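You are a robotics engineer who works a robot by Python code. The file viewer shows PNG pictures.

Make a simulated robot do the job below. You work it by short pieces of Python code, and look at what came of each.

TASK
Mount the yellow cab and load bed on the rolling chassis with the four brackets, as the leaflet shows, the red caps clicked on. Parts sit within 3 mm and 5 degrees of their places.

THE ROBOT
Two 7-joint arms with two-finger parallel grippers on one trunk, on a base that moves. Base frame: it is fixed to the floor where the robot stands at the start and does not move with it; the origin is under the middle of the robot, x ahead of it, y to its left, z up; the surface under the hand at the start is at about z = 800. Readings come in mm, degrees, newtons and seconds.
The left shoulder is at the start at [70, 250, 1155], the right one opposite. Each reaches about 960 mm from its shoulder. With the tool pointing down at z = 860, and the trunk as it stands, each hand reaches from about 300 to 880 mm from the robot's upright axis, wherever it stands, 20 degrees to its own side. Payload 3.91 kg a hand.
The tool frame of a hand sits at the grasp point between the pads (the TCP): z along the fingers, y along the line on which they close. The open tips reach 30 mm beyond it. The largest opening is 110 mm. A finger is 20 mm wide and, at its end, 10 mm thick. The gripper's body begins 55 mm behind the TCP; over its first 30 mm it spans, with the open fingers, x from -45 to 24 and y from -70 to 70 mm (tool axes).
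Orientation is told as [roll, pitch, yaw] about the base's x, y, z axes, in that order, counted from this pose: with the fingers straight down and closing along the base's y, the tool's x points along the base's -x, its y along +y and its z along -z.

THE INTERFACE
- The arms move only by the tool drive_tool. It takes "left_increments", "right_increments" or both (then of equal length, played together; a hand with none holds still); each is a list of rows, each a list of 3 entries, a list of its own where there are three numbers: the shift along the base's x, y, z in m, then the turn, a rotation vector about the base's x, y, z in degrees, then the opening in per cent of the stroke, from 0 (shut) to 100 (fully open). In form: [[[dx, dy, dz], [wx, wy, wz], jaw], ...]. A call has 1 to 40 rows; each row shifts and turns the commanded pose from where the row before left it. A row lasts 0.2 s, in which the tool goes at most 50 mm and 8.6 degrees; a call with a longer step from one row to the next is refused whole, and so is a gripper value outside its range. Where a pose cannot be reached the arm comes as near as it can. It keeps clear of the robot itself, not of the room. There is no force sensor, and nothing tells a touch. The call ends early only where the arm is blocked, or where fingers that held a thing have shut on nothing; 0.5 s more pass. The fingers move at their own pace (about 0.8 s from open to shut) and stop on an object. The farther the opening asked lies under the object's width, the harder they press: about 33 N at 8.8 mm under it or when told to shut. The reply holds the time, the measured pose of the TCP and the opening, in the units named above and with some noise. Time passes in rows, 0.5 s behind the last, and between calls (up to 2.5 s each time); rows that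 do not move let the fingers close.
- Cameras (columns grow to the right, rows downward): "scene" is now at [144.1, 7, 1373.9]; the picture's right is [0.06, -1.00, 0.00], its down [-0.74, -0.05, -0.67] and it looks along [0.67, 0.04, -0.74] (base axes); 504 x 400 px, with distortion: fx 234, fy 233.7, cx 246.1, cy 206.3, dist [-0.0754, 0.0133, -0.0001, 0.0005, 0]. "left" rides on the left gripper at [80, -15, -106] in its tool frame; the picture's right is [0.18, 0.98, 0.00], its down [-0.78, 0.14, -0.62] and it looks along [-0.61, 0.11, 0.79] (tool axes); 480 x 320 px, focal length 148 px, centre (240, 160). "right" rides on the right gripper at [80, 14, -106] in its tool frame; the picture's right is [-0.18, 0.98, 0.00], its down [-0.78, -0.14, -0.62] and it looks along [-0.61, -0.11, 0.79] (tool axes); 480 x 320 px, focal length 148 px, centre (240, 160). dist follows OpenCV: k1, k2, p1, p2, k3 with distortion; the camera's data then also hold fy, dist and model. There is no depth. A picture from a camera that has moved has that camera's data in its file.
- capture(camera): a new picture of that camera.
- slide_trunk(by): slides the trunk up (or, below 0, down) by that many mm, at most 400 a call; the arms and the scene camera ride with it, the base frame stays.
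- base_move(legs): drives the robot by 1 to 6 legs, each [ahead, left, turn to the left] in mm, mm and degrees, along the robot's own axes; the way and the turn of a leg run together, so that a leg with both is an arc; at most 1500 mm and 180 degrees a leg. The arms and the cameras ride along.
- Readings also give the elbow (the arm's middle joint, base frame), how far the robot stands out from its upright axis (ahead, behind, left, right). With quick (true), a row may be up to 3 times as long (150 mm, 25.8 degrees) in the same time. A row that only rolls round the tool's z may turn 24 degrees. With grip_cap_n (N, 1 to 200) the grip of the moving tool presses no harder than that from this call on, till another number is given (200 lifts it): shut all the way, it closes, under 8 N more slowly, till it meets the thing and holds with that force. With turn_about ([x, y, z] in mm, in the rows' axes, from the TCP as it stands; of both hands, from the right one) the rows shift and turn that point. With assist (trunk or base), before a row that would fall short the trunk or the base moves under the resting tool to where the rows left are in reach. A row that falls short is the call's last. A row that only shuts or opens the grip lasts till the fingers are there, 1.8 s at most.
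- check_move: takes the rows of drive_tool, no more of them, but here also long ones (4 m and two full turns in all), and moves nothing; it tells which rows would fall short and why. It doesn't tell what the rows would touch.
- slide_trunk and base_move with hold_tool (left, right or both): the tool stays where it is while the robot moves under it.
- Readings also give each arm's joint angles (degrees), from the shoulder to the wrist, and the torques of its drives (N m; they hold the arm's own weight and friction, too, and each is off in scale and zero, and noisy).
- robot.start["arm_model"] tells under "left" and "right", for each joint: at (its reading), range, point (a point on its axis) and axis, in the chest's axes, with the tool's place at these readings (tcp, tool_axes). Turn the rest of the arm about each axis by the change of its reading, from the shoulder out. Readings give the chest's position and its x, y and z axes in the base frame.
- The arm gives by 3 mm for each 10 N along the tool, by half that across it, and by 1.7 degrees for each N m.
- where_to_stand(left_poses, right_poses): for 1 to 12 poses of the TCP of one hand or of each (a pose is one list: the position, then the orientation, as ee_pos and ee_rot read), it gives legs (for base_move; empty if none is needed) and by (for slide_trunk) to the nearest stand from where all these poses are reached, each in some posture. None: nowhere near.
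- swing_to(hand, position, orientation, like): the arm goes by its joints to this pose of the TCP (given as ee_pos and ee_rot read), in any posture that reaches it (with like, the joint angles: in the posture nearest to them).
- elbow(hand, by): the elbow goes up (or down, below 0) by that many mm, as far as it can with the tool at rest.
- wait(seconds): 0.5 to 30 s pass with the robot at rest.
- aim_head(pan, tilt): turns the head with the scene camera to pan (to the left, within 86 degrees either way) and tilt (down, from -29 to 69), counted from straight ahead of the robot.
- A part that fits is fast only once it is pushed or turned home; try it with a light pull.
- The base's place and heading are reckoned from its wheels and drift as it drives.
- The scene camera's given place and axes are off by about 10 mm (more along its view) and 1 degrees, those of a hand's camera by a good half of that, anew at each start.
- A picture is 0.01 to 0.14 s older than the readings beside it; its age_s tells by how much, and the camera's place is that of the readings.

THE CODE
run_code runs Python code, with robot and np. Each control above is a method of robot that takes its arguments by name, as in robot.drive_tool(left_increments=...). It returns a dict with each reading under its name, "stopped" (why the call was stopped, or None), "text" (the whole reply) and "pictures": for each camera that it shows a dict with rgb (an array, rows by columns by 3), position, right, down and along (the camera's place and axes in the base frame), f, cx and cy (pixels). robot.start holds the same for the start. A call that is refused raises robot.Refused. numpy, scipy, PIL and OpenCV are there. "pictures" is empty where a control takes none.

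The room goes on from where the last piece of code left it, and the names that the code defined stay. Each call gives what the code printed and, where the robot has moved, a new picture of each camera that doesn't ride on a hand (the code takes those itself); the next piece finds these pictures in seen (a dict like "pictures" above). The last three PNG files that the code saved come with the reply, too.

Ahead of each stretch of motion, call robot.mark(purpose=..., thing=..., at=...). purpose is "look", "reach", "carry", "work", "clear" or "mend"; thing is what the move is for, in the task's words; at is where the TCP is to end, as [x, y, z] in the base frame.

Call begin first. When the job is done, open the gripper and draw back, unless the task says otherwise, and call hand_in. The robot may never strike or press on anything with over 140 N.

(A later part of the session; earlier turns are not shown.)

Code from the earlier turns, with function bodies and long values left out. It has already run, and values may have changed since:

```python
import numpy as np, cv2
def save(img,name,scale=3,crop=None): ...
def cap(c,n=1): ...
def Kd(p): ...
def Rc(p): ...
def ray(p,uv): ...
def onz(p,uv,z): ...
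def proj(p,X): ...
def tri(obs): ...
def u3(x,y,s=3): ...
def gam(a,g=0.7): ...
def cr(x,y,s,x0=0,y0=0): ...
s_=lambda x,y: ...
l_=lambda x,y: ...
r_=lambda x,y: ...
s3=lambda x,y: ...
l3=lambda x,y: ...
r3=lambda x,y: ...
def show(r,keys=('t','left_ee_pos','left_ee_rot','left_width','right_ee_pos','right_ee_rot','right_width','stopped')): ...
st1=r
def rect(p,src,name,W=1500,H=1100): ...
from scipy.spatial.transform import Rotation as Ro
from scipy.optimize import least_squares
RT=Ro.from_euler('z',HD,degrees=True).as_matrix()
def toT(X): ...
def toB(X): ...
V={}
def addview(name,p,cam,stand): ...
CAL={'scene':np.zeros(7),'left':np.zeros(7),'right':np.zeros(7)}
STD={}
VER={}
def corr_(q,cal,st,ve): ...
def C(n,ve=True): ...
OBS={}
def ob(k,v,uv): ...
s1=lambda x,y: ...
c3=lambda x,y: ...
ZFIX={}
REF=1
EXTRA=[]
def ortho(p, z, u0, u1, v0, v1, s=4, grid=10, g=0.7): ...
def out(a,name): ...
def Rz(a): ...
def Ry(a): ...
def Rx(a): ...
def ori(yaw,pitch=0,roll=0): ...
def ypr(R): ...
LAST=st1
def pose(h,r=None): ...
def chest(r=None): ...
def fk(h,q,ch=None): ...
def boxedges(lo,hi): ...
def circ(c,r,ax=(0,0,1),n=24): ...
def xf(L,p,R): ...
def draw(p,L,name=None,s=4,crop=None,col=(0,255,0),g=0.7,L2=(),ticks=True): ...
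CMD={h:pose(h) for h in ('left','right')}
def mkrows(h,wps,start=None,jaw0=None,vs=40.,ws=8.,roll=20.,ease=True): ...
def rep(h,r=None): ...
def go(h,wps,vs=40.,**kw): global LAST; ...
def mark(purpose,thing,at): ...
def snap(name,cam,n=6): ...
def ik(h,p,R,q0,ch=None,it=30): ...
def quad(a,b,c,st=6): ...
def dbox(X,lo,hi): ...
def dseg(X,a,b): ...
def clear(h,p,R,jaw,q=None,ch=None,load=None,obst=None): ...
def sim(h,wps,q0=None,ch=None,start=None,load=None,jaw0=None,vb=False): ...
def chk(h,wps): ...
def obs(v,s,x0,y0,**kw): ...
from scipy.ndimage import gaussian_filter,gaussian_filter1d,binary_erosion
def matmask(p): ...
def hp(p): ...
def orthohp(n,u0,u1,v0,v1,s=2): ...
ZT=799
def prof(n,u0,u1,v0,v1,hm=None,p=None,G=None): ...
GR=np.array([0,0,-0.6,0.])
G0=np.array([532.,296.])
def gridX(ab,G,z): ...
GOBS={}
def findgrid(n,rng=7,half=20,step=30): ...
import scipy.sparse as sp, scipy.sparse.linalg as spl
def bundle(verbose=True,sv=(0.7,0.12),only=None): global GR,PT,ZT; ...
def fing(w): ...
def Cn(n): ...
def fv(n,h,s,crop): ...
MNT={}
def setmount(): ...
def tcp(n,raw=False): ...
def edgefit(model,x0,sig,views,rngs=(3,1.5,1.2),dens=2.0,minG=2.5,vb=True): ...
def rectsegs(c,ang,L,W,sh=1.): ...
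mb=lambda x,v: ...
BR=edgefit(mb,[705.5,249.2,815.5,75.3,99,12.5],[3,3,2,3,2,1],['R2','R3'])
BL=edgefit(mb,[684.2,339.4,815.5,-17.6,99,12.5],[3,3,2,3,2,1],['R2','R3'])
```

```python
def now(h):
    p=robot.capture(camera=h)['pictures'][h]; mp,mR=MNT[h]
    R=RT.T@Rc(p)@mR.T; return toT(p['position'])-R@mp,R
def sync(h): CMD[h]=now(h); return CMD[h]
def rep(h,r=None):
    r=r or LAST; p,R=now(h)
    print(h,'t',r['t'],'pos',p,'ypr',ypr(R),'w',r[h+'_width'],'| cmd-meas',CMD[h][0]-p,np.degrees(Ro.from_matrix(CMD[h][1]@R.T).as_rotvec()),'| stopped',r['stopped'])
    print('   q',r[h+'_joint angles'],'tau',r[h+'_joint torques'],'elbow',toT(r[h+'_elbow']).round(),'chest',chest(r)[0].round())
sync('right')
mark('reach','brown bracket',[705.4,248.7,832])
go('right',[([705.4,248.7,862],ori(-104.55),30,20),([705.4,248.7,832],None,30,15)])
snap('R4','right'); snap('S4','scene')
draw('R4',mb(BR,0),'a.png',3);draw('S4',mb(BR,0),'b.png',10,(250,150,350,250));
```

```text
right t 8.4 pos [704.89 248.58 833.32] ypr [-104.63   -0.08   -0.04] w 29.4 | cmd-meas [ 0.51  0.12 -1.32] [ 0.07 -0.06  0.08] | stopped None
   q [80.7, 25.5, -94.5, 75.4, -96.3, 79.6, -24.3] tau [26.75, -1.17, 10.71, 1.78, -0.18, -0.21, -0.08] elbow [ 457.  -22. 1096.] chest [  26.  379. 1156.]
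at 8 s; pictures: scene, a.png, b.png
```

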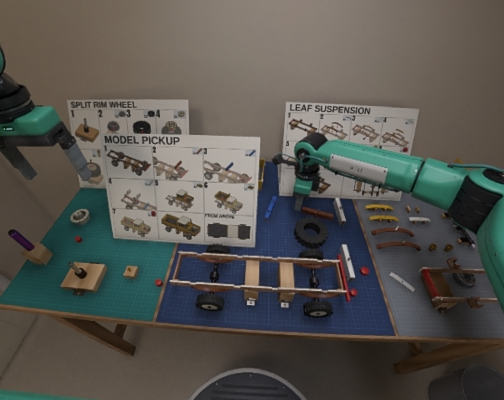

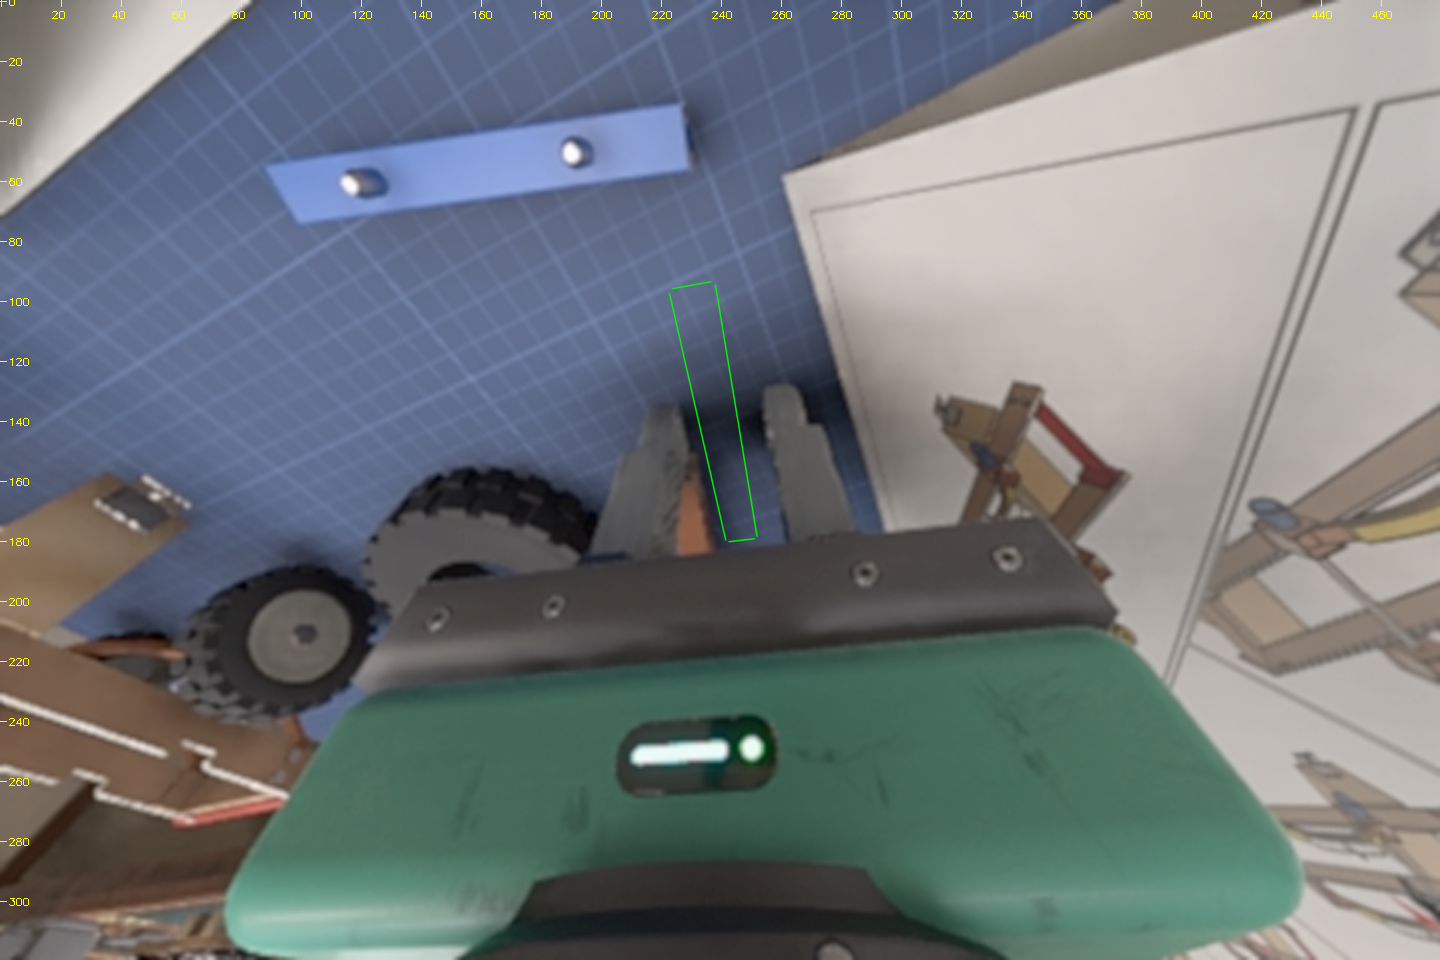

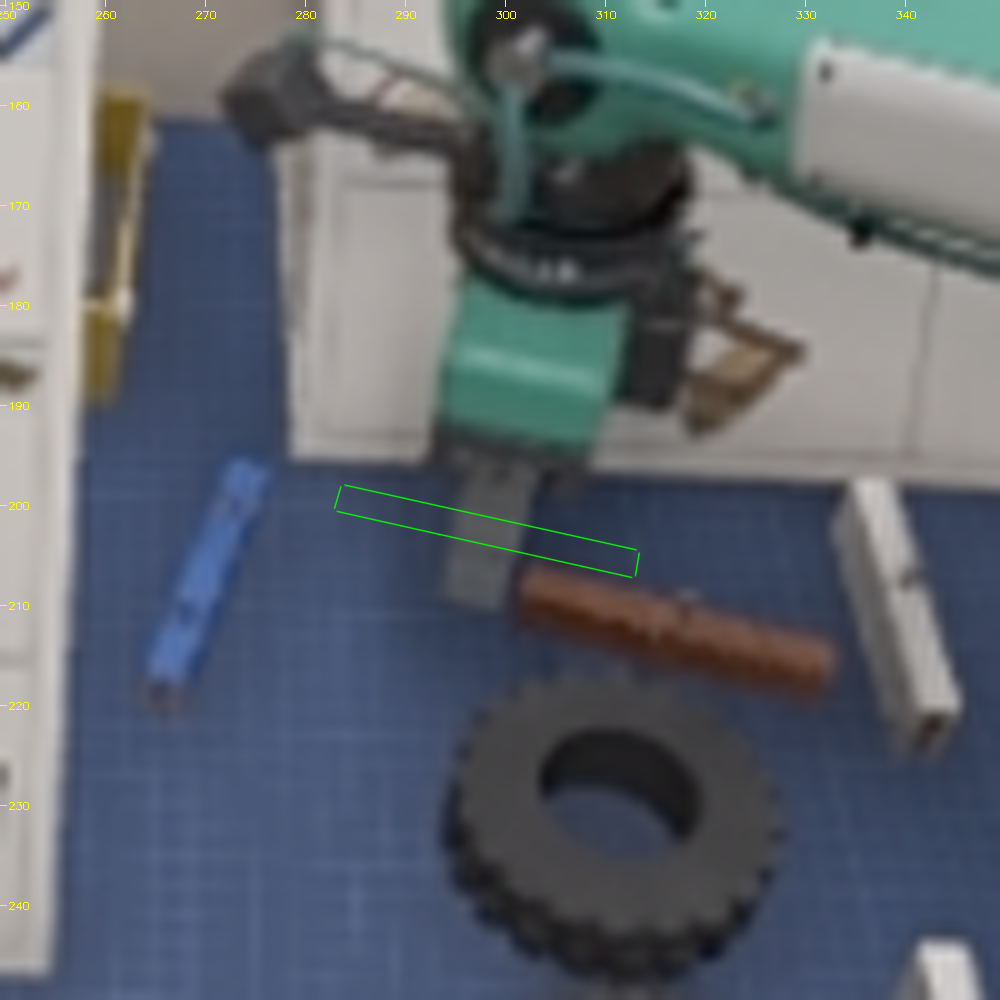

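```python
for n in ['R4','S4']: findgrid(n,4)
obs('R4',3,0,0,bl1=(265,166),bl2=(299,224),bl3=(689,169),bl4=(681,102),blp1=(350,182),blp2=(572,152),l2BL=(781,176))
bundle(only=['R3','R4','S4'])
a=onz(C('S4'),cr(525,580,10,250,150),814.5); b=onz(C('S4'),cr(836,656,10,250,150),814.5); print(a,b,(a+b)/2,np.degrees(np.arctan2(*(a-b)[1::-1])))
out(np.vstack([ortho(n,814.5,540,760,80,400,3,20) for n in ['S3','S4']]),'a.png')
d=np.abs(V['S4']['rgb'].astype(int)-V['S3']['rgb'].astype(int)).sum(2); out(cv2.resize(np.clip(d*2,0,255).astype(np.uint8),None,fx=2.5,fy=2.5),'b.png')
out(ortho('R2',825,520,760,80,400,4,20),'c.png')
```

```text
scene [-5.01 -1.28 14.39  0.17  0.59  0.56 -0.64] +- [2.   2.27 2.91 0.08 0.19 0.2  0.2 ]
left [ 2.69 -0.56  1.15  0.14  0.26  0.24 -0.05] +- [1.08 2.73 3.38 0.16 0.19 0.22 0.28]
right [-0.49  1.99 -2.59  0.11  0.46 -0.79  0.63] +- [0.95 2.   2.6  0.07 0.17 0.21 0.12]
stands {0: array([ 1.9 , -4.83, -0.09,  0.05, -0.04, -0.09])} ZT 797.35 3.2 grid [ 0.01  0.87 -0.56 -0.05]
R3 13 52 med 0.18 grid 0.10 [ 0.06  0.23 -0.01  0.07  0.04 -0.05] []
R4 7 39 med 0.23 grid 0.14 [-0.05 -0.44 -0.4   0.03 -0.07  0.05] []
S4 0 43 med 0.00 grid 0.09 [ 0.02  0.12  0.05 -0.01  0.01 -0.01] []
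[684.   238.37 814.5 ] [657.01 143.47 814.5 ] [670.51 190.92 814.5 ] 74.1252959940135
at 8 s; pictures: a.png, b.png, c.png
```

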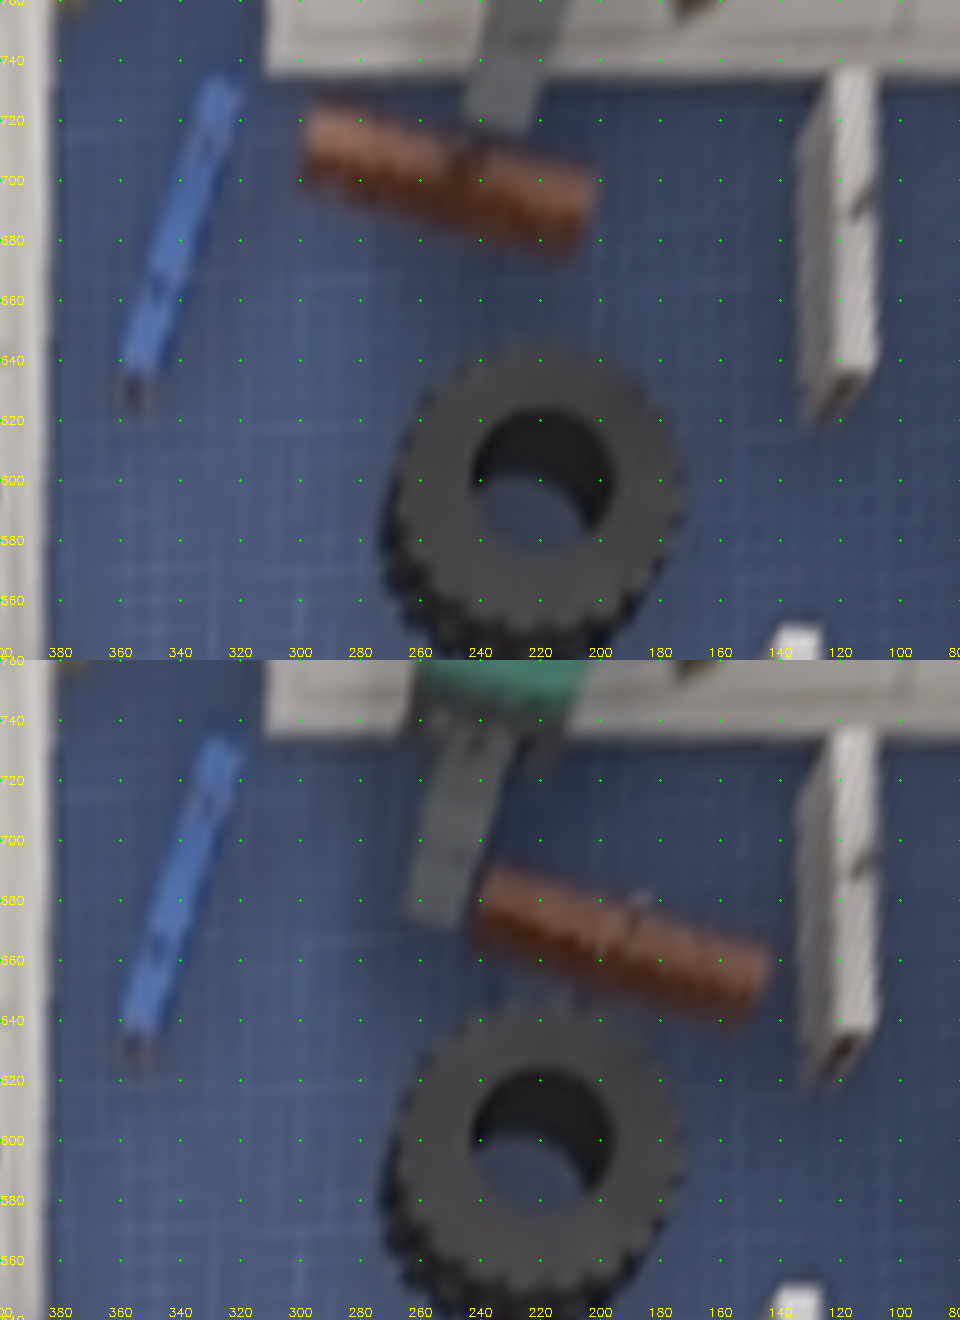

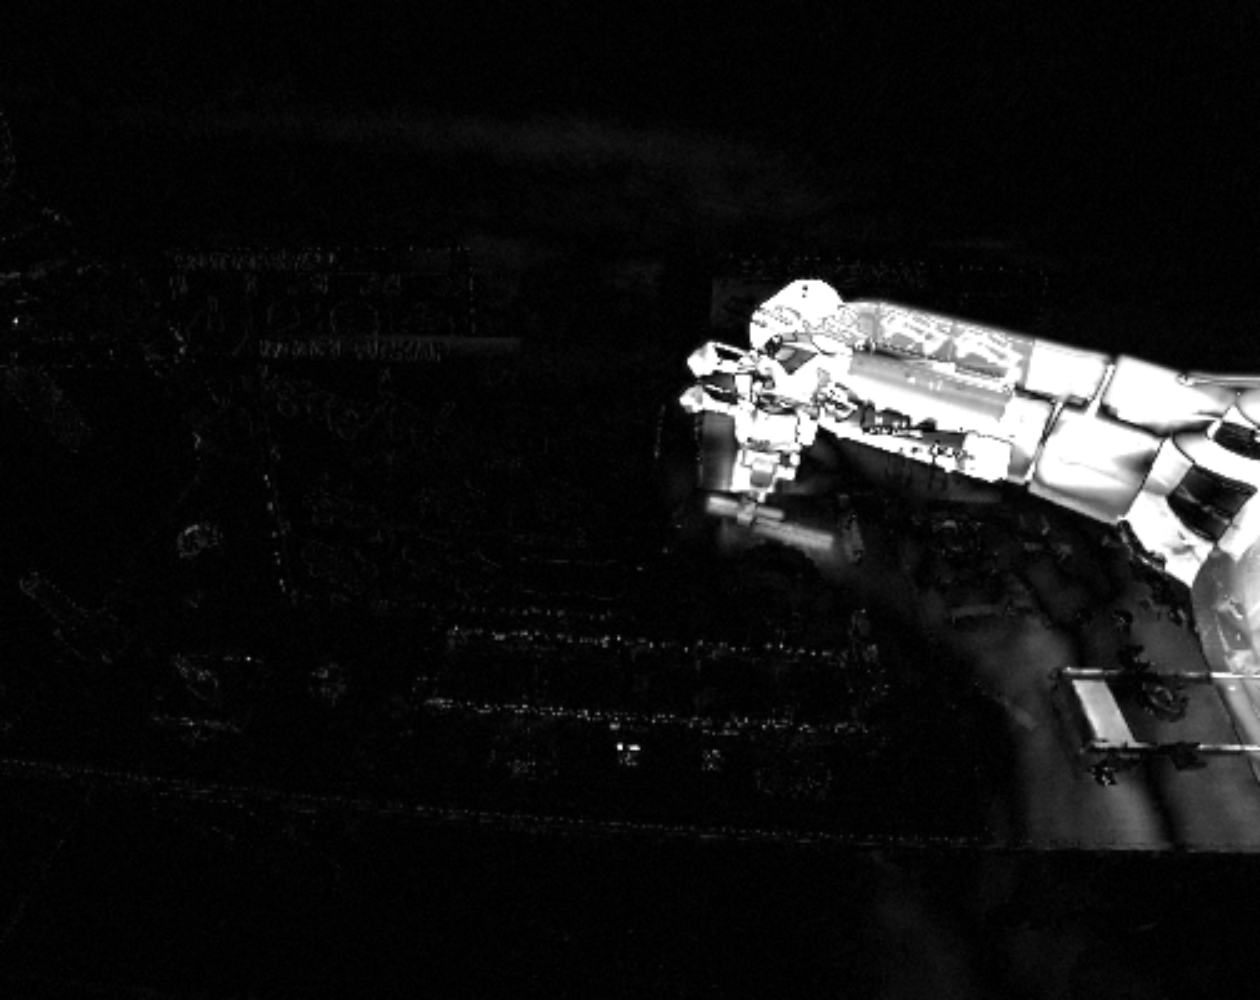

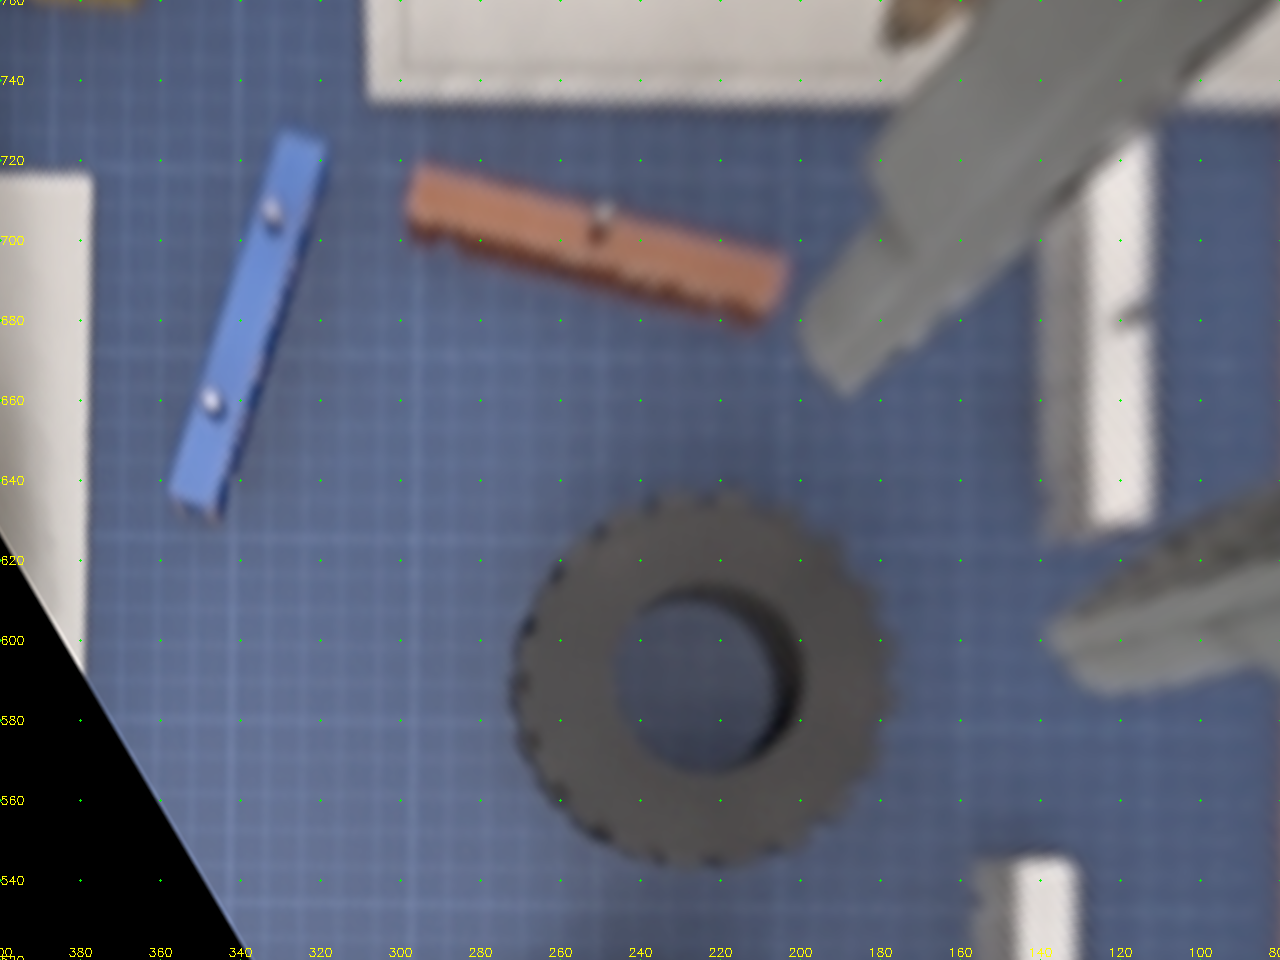

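```python
sync('right')
mark('mend','brown bracket',[670.5,190.5,832])
go('right',[([705.5,250,862],None,None,30),([700,240,872],None,None,30),([670.5,190.5,868],ori(-104.8),None,30)])
snap('R5','right'); findgrid('R5',4); bundle(False)
BR=edgefit(mb,[670.5,190.5,814.6,75.3,98.5,12.],[3,3,.1,3,.2,.2],['R5'])
draw('R5',mb(BR,0),'a.png',8,(160,50,320,190));
```

```text
right t 9.7 pos [671.17 187.99 869.33] ypr [-104.84    0.19    0.04] w 29.4 | cmd-meas [-0.67  2.51 -1.33] [-0.17  0.09  0.04] | stopped None
   q [82.9, 36.2, -93.3, 87.4, -95.5, 81.9, -23.1] tau [25.15, -1.63, 11.0, 1.81, -0.08, -0.02, -0.18] elbow [ 424.  -90. 1112.] chest [  26.  379. 1155.]
fit [669.94 190.67 814.62  73.19  98.54  12.56] +- [0.07 0.14 0.1  0.1  0.18 0.09] n 84 med px 0.14
at 10 s; pictures: scene, a.png
```

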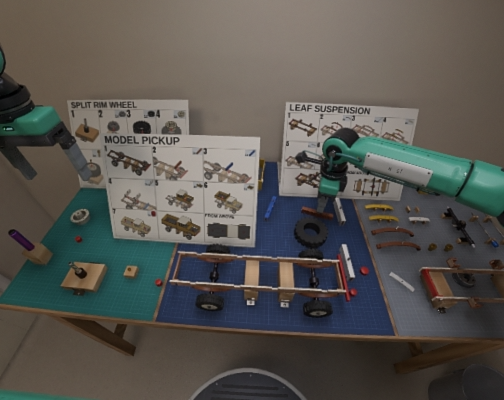

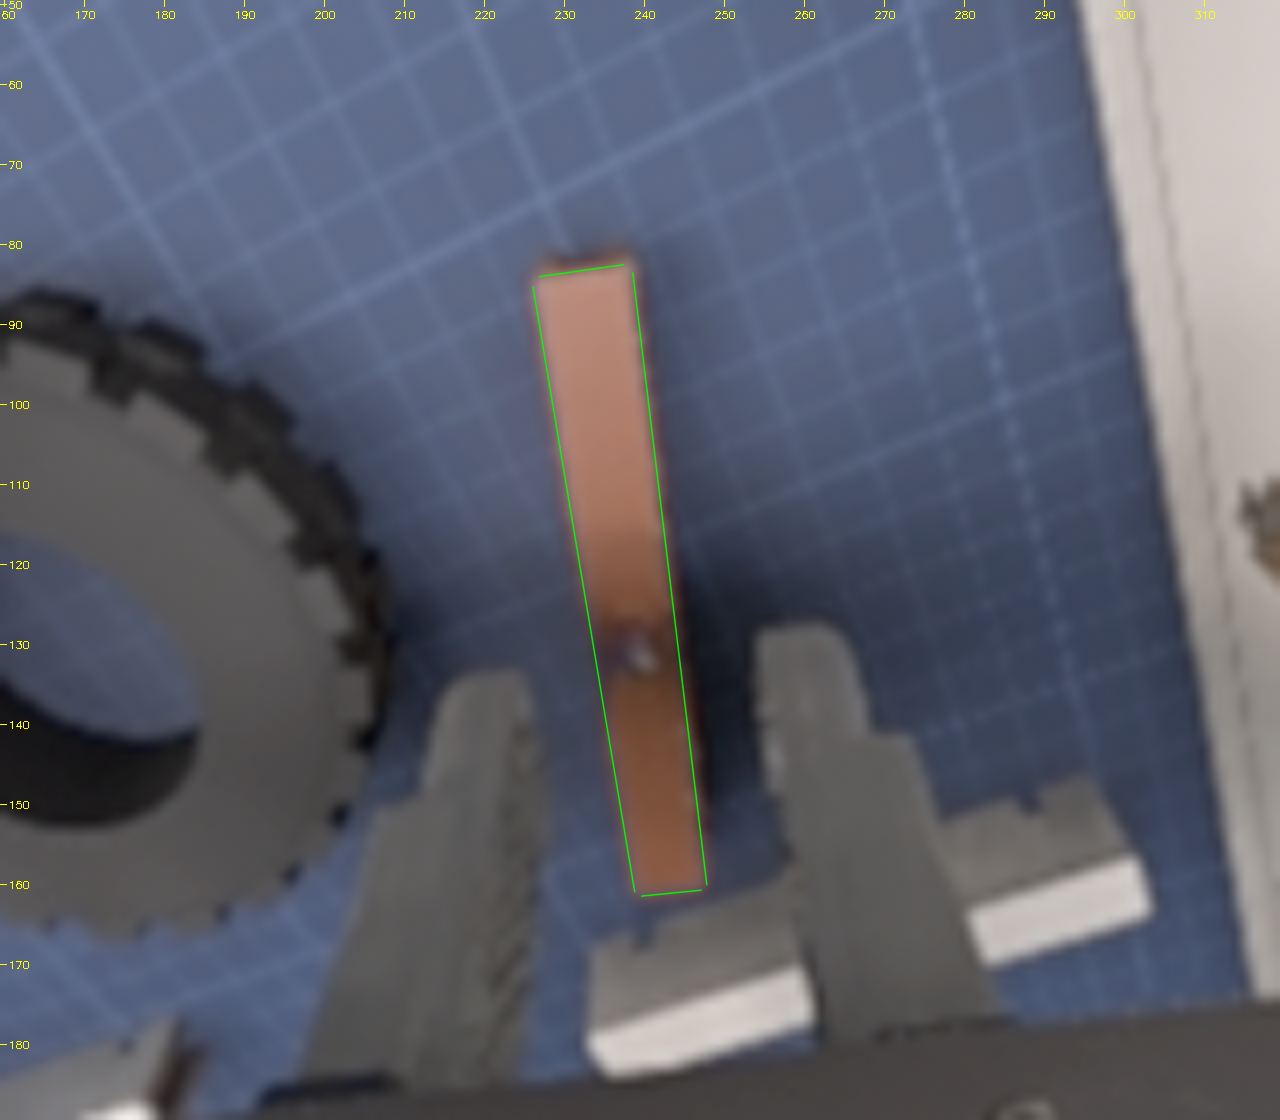

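```python
sync('right')
mark('reach','brown bracket',[670,190.7,832])
go('right',[([669.9,190.7,850],ori(-106.8),None,20),([669.9,190.7,832],None,None,10)])
snap('R6','right'); findgrid('R6',4); bundle(False)
B6=edgefit(mb,BR,[3,3,.1,3,.2,.2],['R6'])
px=np.round(proj(C('R6'),BR[:3]+30*Rz(BR[3])[:,0])).astype(int); col=V['R6']['rgb'][px[1],px[0]].astype(int); print(col)
if np.linalg.norm(B6[:2]-BR[:2])<2 and col[0]>col[2]:
    go('right',[(None,None,0)])
    snap('R7','right'); draw('R7',mb(BR,0),'b.png',8,(160,50,320,190));
draw('R6',mb(BR,0),'a.png',3);
```

```text
right t 10.6 pos [670.37 194.45 830.3 ] ypr [-106.96    0.03   -0.19] w 29.4 | cmd-meas [-0.47 -3.75  1.7 ] [-0.09 -0.17  0.16] | stopped None
   q [81.2, 34.9, -96.0, 85.7, -96.6, 78.4, -20.9] tau [24.83, -0.44, 11.14, 1.92, -0.12, -0.28, -0.22] elbow [ 428.  -79. 1099.] chest [  26.  379. 1154.]
fit [670.33 190.82 814.59  73.52  98.41  12.73] +- [0.06 0.14 0.1  0.1  0.19 0.09] n 92 med px 0.24
[128  75  56]
right t 11.4 pos [668.38 191.88 830.19] ypr [-106.9     0.05   -0.22] w 11.2 | cmd-meas [ 1.52 -1.18  1.81] [-0.11 -0.2   0.1 ] | stopped None
   q [81.1, 34.9, -96.0, 85.7, -96.6, 78.3, -21.0] tau [25.24, -0.87, 10.47, 1.82, -0.15, -0.21, -0.12] elbow [ 430.  -83. 1100.] chest [  26.  379. 1154.]
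at 11 s; pictures: scene, b.png, a.png
```

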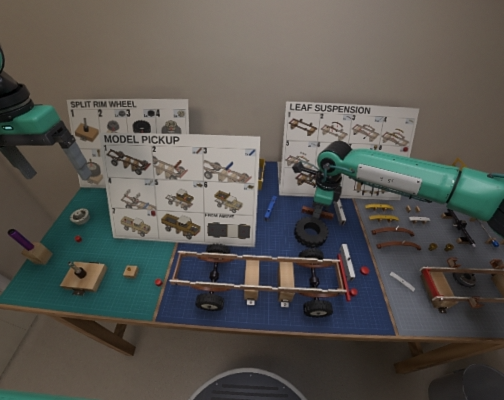

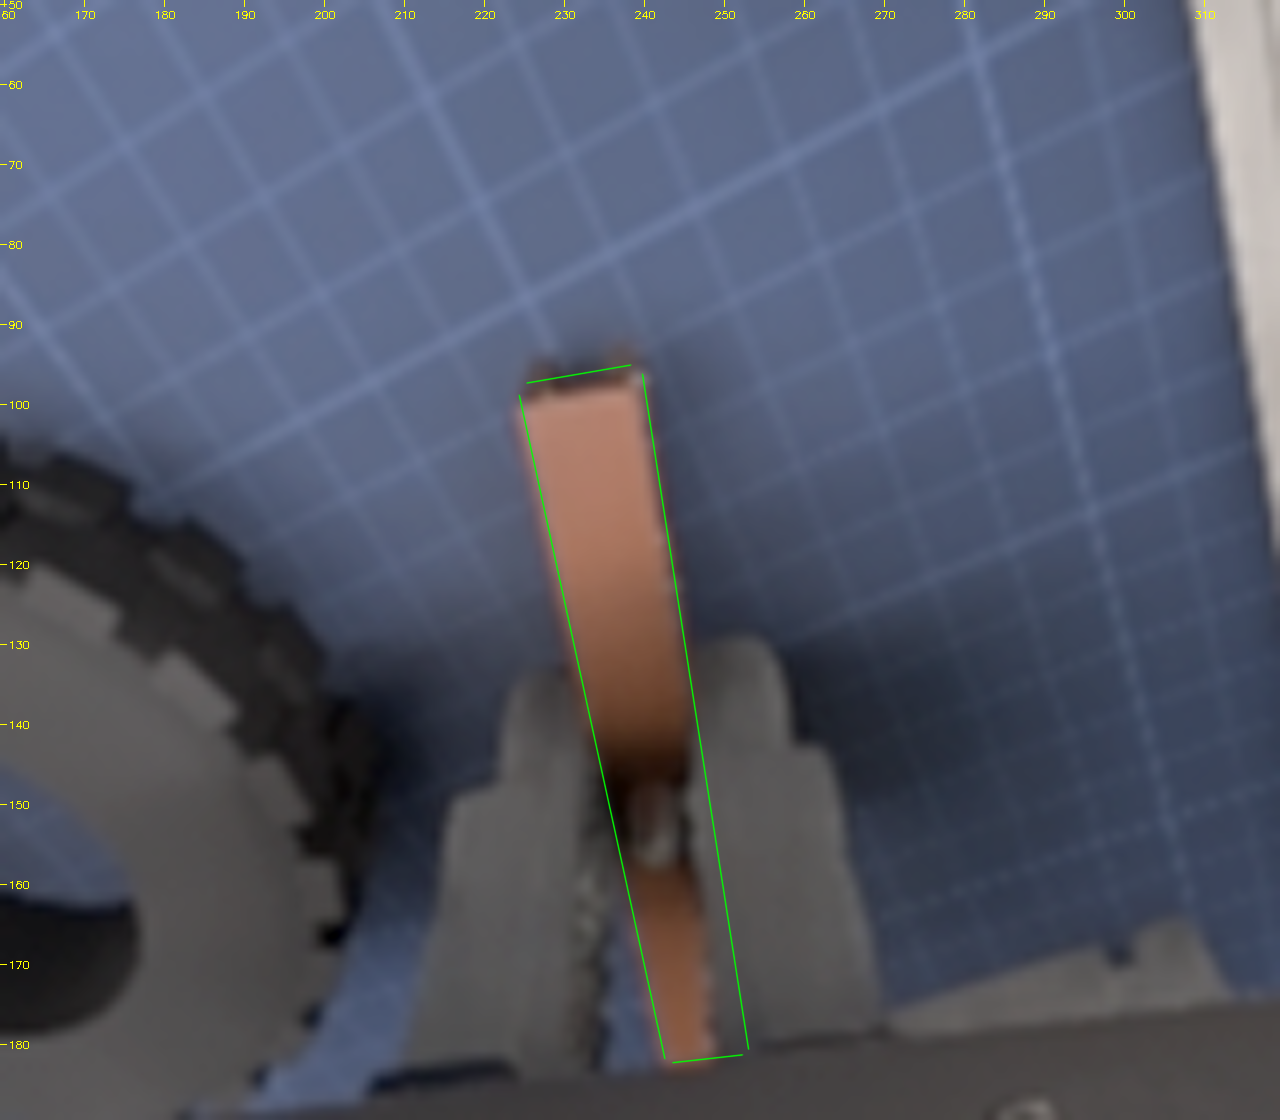

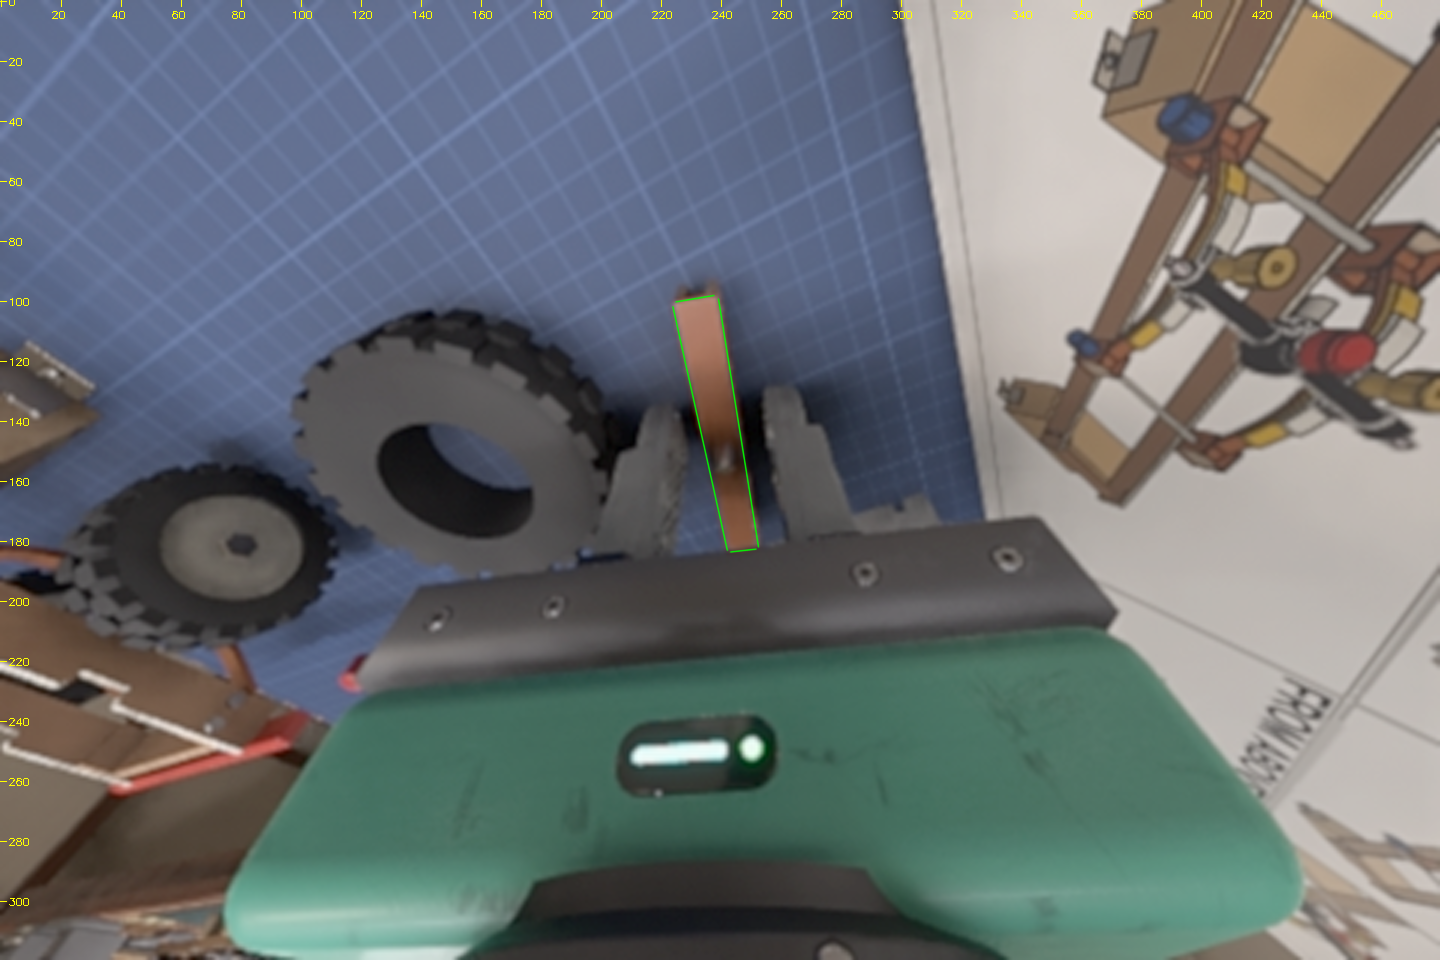

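```python
findgrid('R7',4); bundle(sv=(1.0,0.12),only=['R2','R3','R4','R5','R6','R7'])
# cumulated command (undo the syncs)
cum={'R1':np.array([509.63,260.97,1168.]),'R2':np.array([595,228,1020.]),'R3':np.array([698,243,895.])}
cum['R4']=cum['R3']+np.array([705.4,248.7,832])-tcp('R3',1)[0]
cum['R5']=cum['R4']+np.array([670.5,190.5,868])-tcp('R4',1)[0]
cum['R6']=cum['R5']+np.array([669.9,190.7,832])-tcp('R5',1)[0]; cum['R7']=cum['R6']
ch0=(np.mean([chest(V[n]['rd'])[0] for n in cum],0),Ro.from_matrix([chest(V[n]['rd'])[1] for n in cum]).mean().as_matrix())
for n in cum:
    t=tcp(n)[0]; rd=V[n]['rd']
    print(n,t,'ee',pose('right',rd)[0]-t,'cam',tcp(n,1)[0]-t,'cmd',cum[n]-t,'fk',fk('right',rd['right_joint angles'],ch0)[2]-t,ypr(tcp(n)[1]))
```

```text
scene [-4.55 -1.34 14.28  0.17  0.58  0.54 -0.63] +- [1.96 2.3  2.94 0.08 0.19 0.2  0.2 ]
left [ 2.26 -0.65  0.89  0.13  0.28  0.22 -0.06] +- [1.18 2.74 3.41 0.16 0.19 0.22 0.28]
right [-0.68  2.08 -2.27  0.12  0.47 -0.84  0.64] +- [0.93 2.01 2.62 0.06 0.17 0.21 0.1 ]
stands {0: array([ 1.83, -4.91, -0.04,  0.05, -0.04, -0.1 ])} ZT 797.49 3.21 grid [ 0.04  0.54 -0.54 -0.05]
R2 23 73 med 0.23 grid 0.09 [-0.08  0.31 -0.13 -0.05 -0.05 -0.03] []
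R3 13 52 med 0.18 grid 0.10 [ 0.37  0.17  0.31  0.05  0.03 -0.08] []
R4 7 39 med 0.22 grid 0.13 [ 0.26 -0.56 -0.09  0.01 -0.07  0.03] []
R5 0 36 med 0.00 grid 0.14 [-1.    0.15 -0.98  0.11  0.03 -0.02] []
R6 0 28 med 0.00 grid 0.11 [-0.83 -1.15  0.08  0.    0.    0.09] []
R7 0 29 med 0.00 grid 0.12 [ 1.18  1.11 -0.72 -0.03  0.    0.04] []
R1 [ 508.48  262.07 1169.06] ee [ 1.15 -1.1  -1.06] cam [-0.33 -0.25 -1.02] cmd [ 1.15 -1.1  -1.06] fk [-3.55 -1.54  1.2 ] [ 0.31  0.06 -0.2 ]
R2 [ 594.94  228.8  1022.98] ee [ 0.3  -0.85 -0.18] cam [ 0.02 -0.19  0.03] cmd [ 0.06 -0.8  -2.98] fk [-3.13 -1.16  1.58] [-50.16  -0.01  -0.02]
R3 [695.   243.54 894.67] ee [ 0.3  -1.38 -0.17] cam [-0.21 -0.3  -0.26] cmd [ 3.   -0.54  0.33] fk [-2.65 -2.24  3.05] [-102.81   -0.28    0.1 ]
R4 [705.31 248.03 833.17] ee [ 1.24 -0.59  1.23] cam [-0.42  0.55  0.15] cmd [ 3.3   0.43 -0.58] fk [-2.43 -2.01  2.19] [-104.61   -0.05    0.02]
R5 [670.1  188.34 868.23] ee [-0.79 -1.26  1.47] cam [ 1.08 -0.36  1.1 ] cmd [ 4.12  2.04 -0.96] fk [-2.17 -1.19  2.57] [-104.86    0.28   -0.02]
R6 [669.64 193.25 830.38] ee [ 2.   -0.24  1.42] cam [ 0.73  1.2  -0.08] cmd [ 3.31 -0.15 -0.44] fk [-2.11 -2.17  4.59] [-106.87    0.03   -0.19]
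R7 [669.6 192.9 829.5] ee [-0.31 -0.47  1.6 ] cam [-1.23 -1.03  0.68] cmd [3.35 0.19 0.44] fk [-2.42 -1.57  4.46] [-106.86    0.02   -0.21]
at 11 s; pictures: none, as the robot has not moved
```

```python
def fix(n,h=None,sync_=True,rng=4,nn=6):
    h=h or {'R':'right','L':'left','S':'scene'}[n[0]]
    if n not in V: snap(n,h,nn)
    q=V[n]
    for rg in (rng,2):
        k=findgrid(n,rg); ab,uv=GOBS[n]
        if k==0: break
        X=gridX(ab,GR,ZT)
        f=lambda e:np.r_[((proj(corr_(q,CAL[h],STD.get(q['stand']),e),X)-uv)/.2).ravel(),e/np.array([1,1,1,.1,.1,.1])]
        s=least_squares(f,VER.get(n,np.zeros(6)),loss='soft_l1'); VER[n]=s.x
    if h!='scene':
        t=tcp(n); print(n,'grid',k,'ver',VER.get(n),'tcp',t[0],ypr(t[1]),'cmd-tcp',CMD[h][0]-t[0])
        if sync_: CMD[h]=t
    else: print(n,'grid',k,'ver',VER.get(n))
CMD['right']=tcp('R7')
for n,uv in (('R2',cr(222,195,9,80,0)),('R2',cr(755,522,9,80,0))): print(onz(C(n),uv,864))
for x,y in [(1225,745),(1192,529),(877,726),(876,514),(614,709),(631,501),(303,689),(347,484)]: print(onz(C('S1'),s1(x,y),864))
wp=[([669,193,875],None,None,30),([640,196,915],ori(-96),None),([427,226,940],ori(-.6),None)]
sim('right',wp)
mark('carry','brown bracket',[427,226,892])
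go('right',wp)
fix('R8'); fix('S8')
draw('R8',[],'a.png',3);draw('S8',[],'b.png',3);
```

```text
[387.01 228.41 864.  ]
[463.92 227.69 864.  ]
[388.75 228.08 864.  ]
[466.4  227.11 864.  ]
[390.22 338.51 864.  ]
[467.05 336.97 864.  ]
[391.39 422.34 864.  ]
[467.55 422.39 864.  ]
[391.79 523.17 864.  ]
[468.31 522.98 864.  ]
q [ 90.  46. -95. 132. -93.  86. -92.] elbow [ 388. -142. 1154.] 25 {'leaf1': (70, 'cam', 5), 'leaf2': (53, 'body', 0), 'leaf3': (321, 'cam', 0), 'wall': (196, 'body', 0)}
right t 15.1 pos [430.41 224.89 942.01] ypr [-0.53  0.04  0.13] w 11.2 | cmd-meas [-3.41  1.11 -2.01] [-0.13 -0.04 -0.07] | stopped None
   q [90.3, 46.0, -94.2, 132.4, -92.6, 86.7, -92.7] tau [17.31, -2.05, 9.41, 0.81, -0.16, -0.09, -0.2] elbow [ 385. -146. 1152.] chest [  25.  379. 1156.]
R8 grid 45 ver [-0.4  -0.99 -0.02 -0.04 -0.05  0.06] tcp [430.11 223.9  942.07] [-0.47 -0.01  0.09] cmd-tcp [-3.11  2.1  -2.07]
S8 grid 39 ver [ 0.12  0.27 -0.47 -0.02  0.04 -0.02]
at 15 s; pictures: scene, a.png, b.png
```

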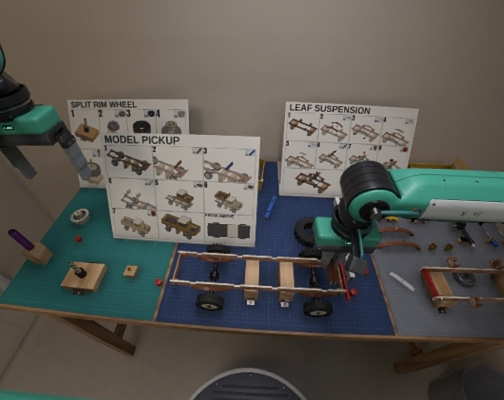

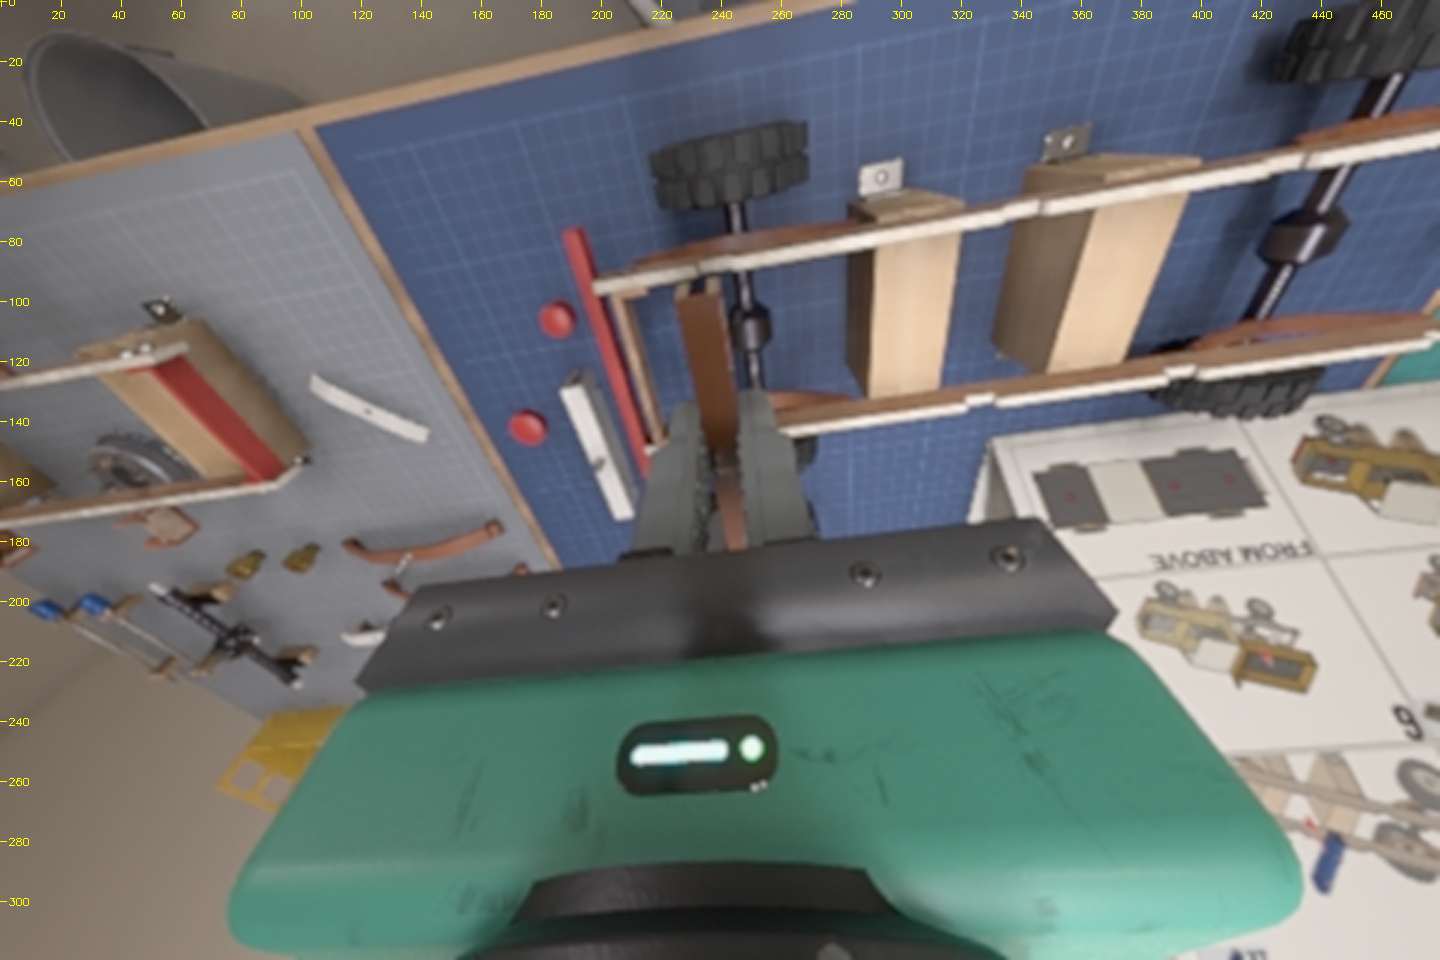

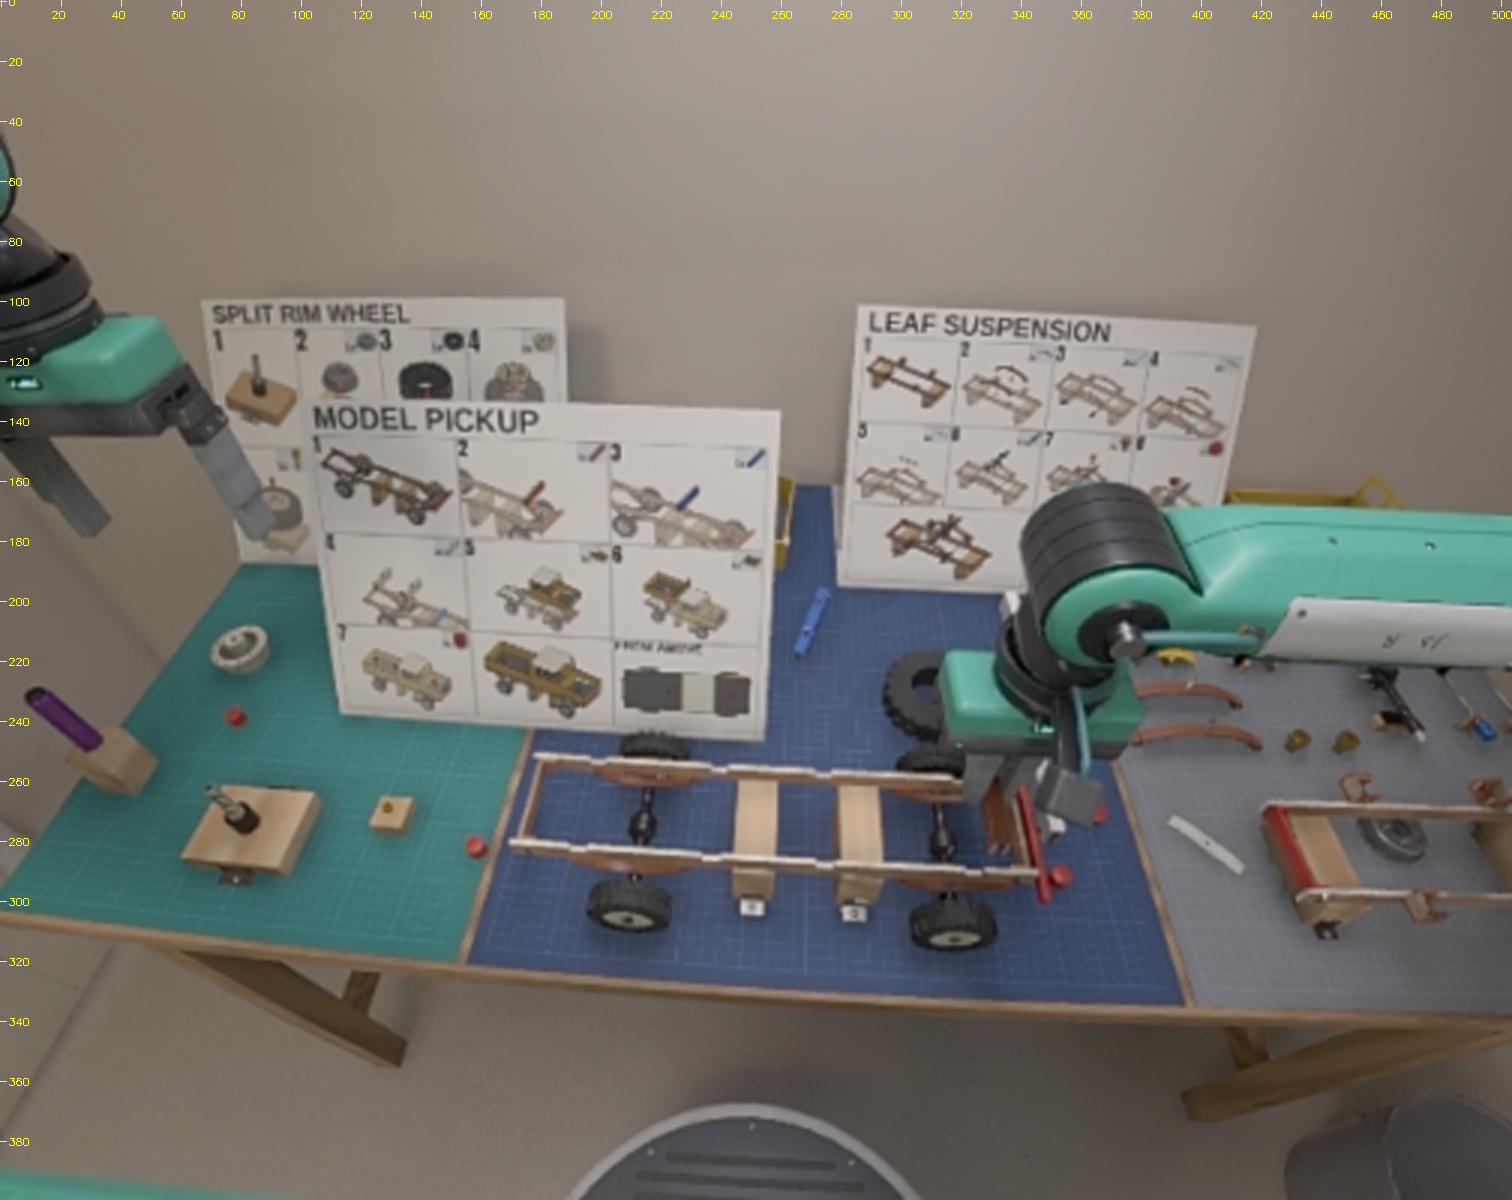

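```python
bundle(sv=(1.0,0.12),only=['R8'])
def chX(x,P): return np.array(P,float)@Rz(x[1]).T+[x[0],380,x[2]]
def mch(x,v=None,ends=True):
    u0,ang,z,hs,w,d,nw=x[:7]; ns=np.array(x[7:11])-380; f,r=x[11]-380,x[12]-380
    b=[f]+[n+s*nw/2 for n in ns for s in (-1,1)]+[r]; S=[]
    for sd in (-1,1):
        for i in range(9):
            zz=-d if i%2 else 0
            for e in (-1,1): S.append([[sd*hs+e*w/2,b[i]+1.5,zz],[sd*hs+e*w/2,b[i+1]-1.5,zz]])
            if ends and i%2==0:
                for bb in (b[i],b[i+1]): S.append([[sd*hs-w/2+1,bb,zz],[sd*hs+w/2-1,bb,zz]])
    return chX(x,S)
CH=np.array([427.5,-.55,867.5,38.3,5,4,13.5,228,337.5,422.5,523,182,580])
CH=edgefit(lambda x,v:mch(x,v,False),CH,[3,1,3,1,1,1,.01,.01,.01,.01,.01,.01,.01],['R2','R8','R3','R4','R6','L0','L1','R1'],rngs=(1.5,1.2,1),minG=15)
draw('R8',mch(CH),'a.png',7,(185,50,405,160));
out(np.vstack([draw('R6',mch(CH),None,12,(0,205,120,275)),draw('R4',mch(CH),None,12,(0,220,120,280))]),'b.png')
out(ortho('R8',CH[2]-2,370,485,170,480,5,10),'c.png')
```

```text
scene [-5.27 -1.47 14.47  0.16  0.63  0.58 -0.64] +- [1.8  2.28 2.91 0.07 0.18 0.19 0.19]
left [ 2.47 -0.35  1.14  0.12  0.25  0.26 -0.06] +- [1.15 2.71 3.39 0.16 0.19 0.21 0.28]
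right [-0.72  1.99 -2.26  0.12  0.44 -0.8   0.59] +- [0.92 1.99 2.6  0.05 0.16 0.2  0.09]
stands {0: array([ 1.76, -4.7 , -0.03,  0.05, -0.03, -0.1 ])} ZT 797.5 3.21 grid [ 0.07  0.82 -0.59 -0.05]
R8 0 45 med 0.00 grid 0.17 [-0.29 -0.56 -0.01 -0.04 -0.05  0.05] []
fit [428.38  -0.63 869.34  38.16   4.61   5.16  13.5  228.   337.5  422.5  523.   182.   580.  ] +- [0.02 0.01 0.03 0.02 0.03 0.08 0.01 0.01 0.01 0.01 0.01 0.01 0.01] n 1646 med px 0.25
at 15 s; pictures: a.png, b.png, c.png
```

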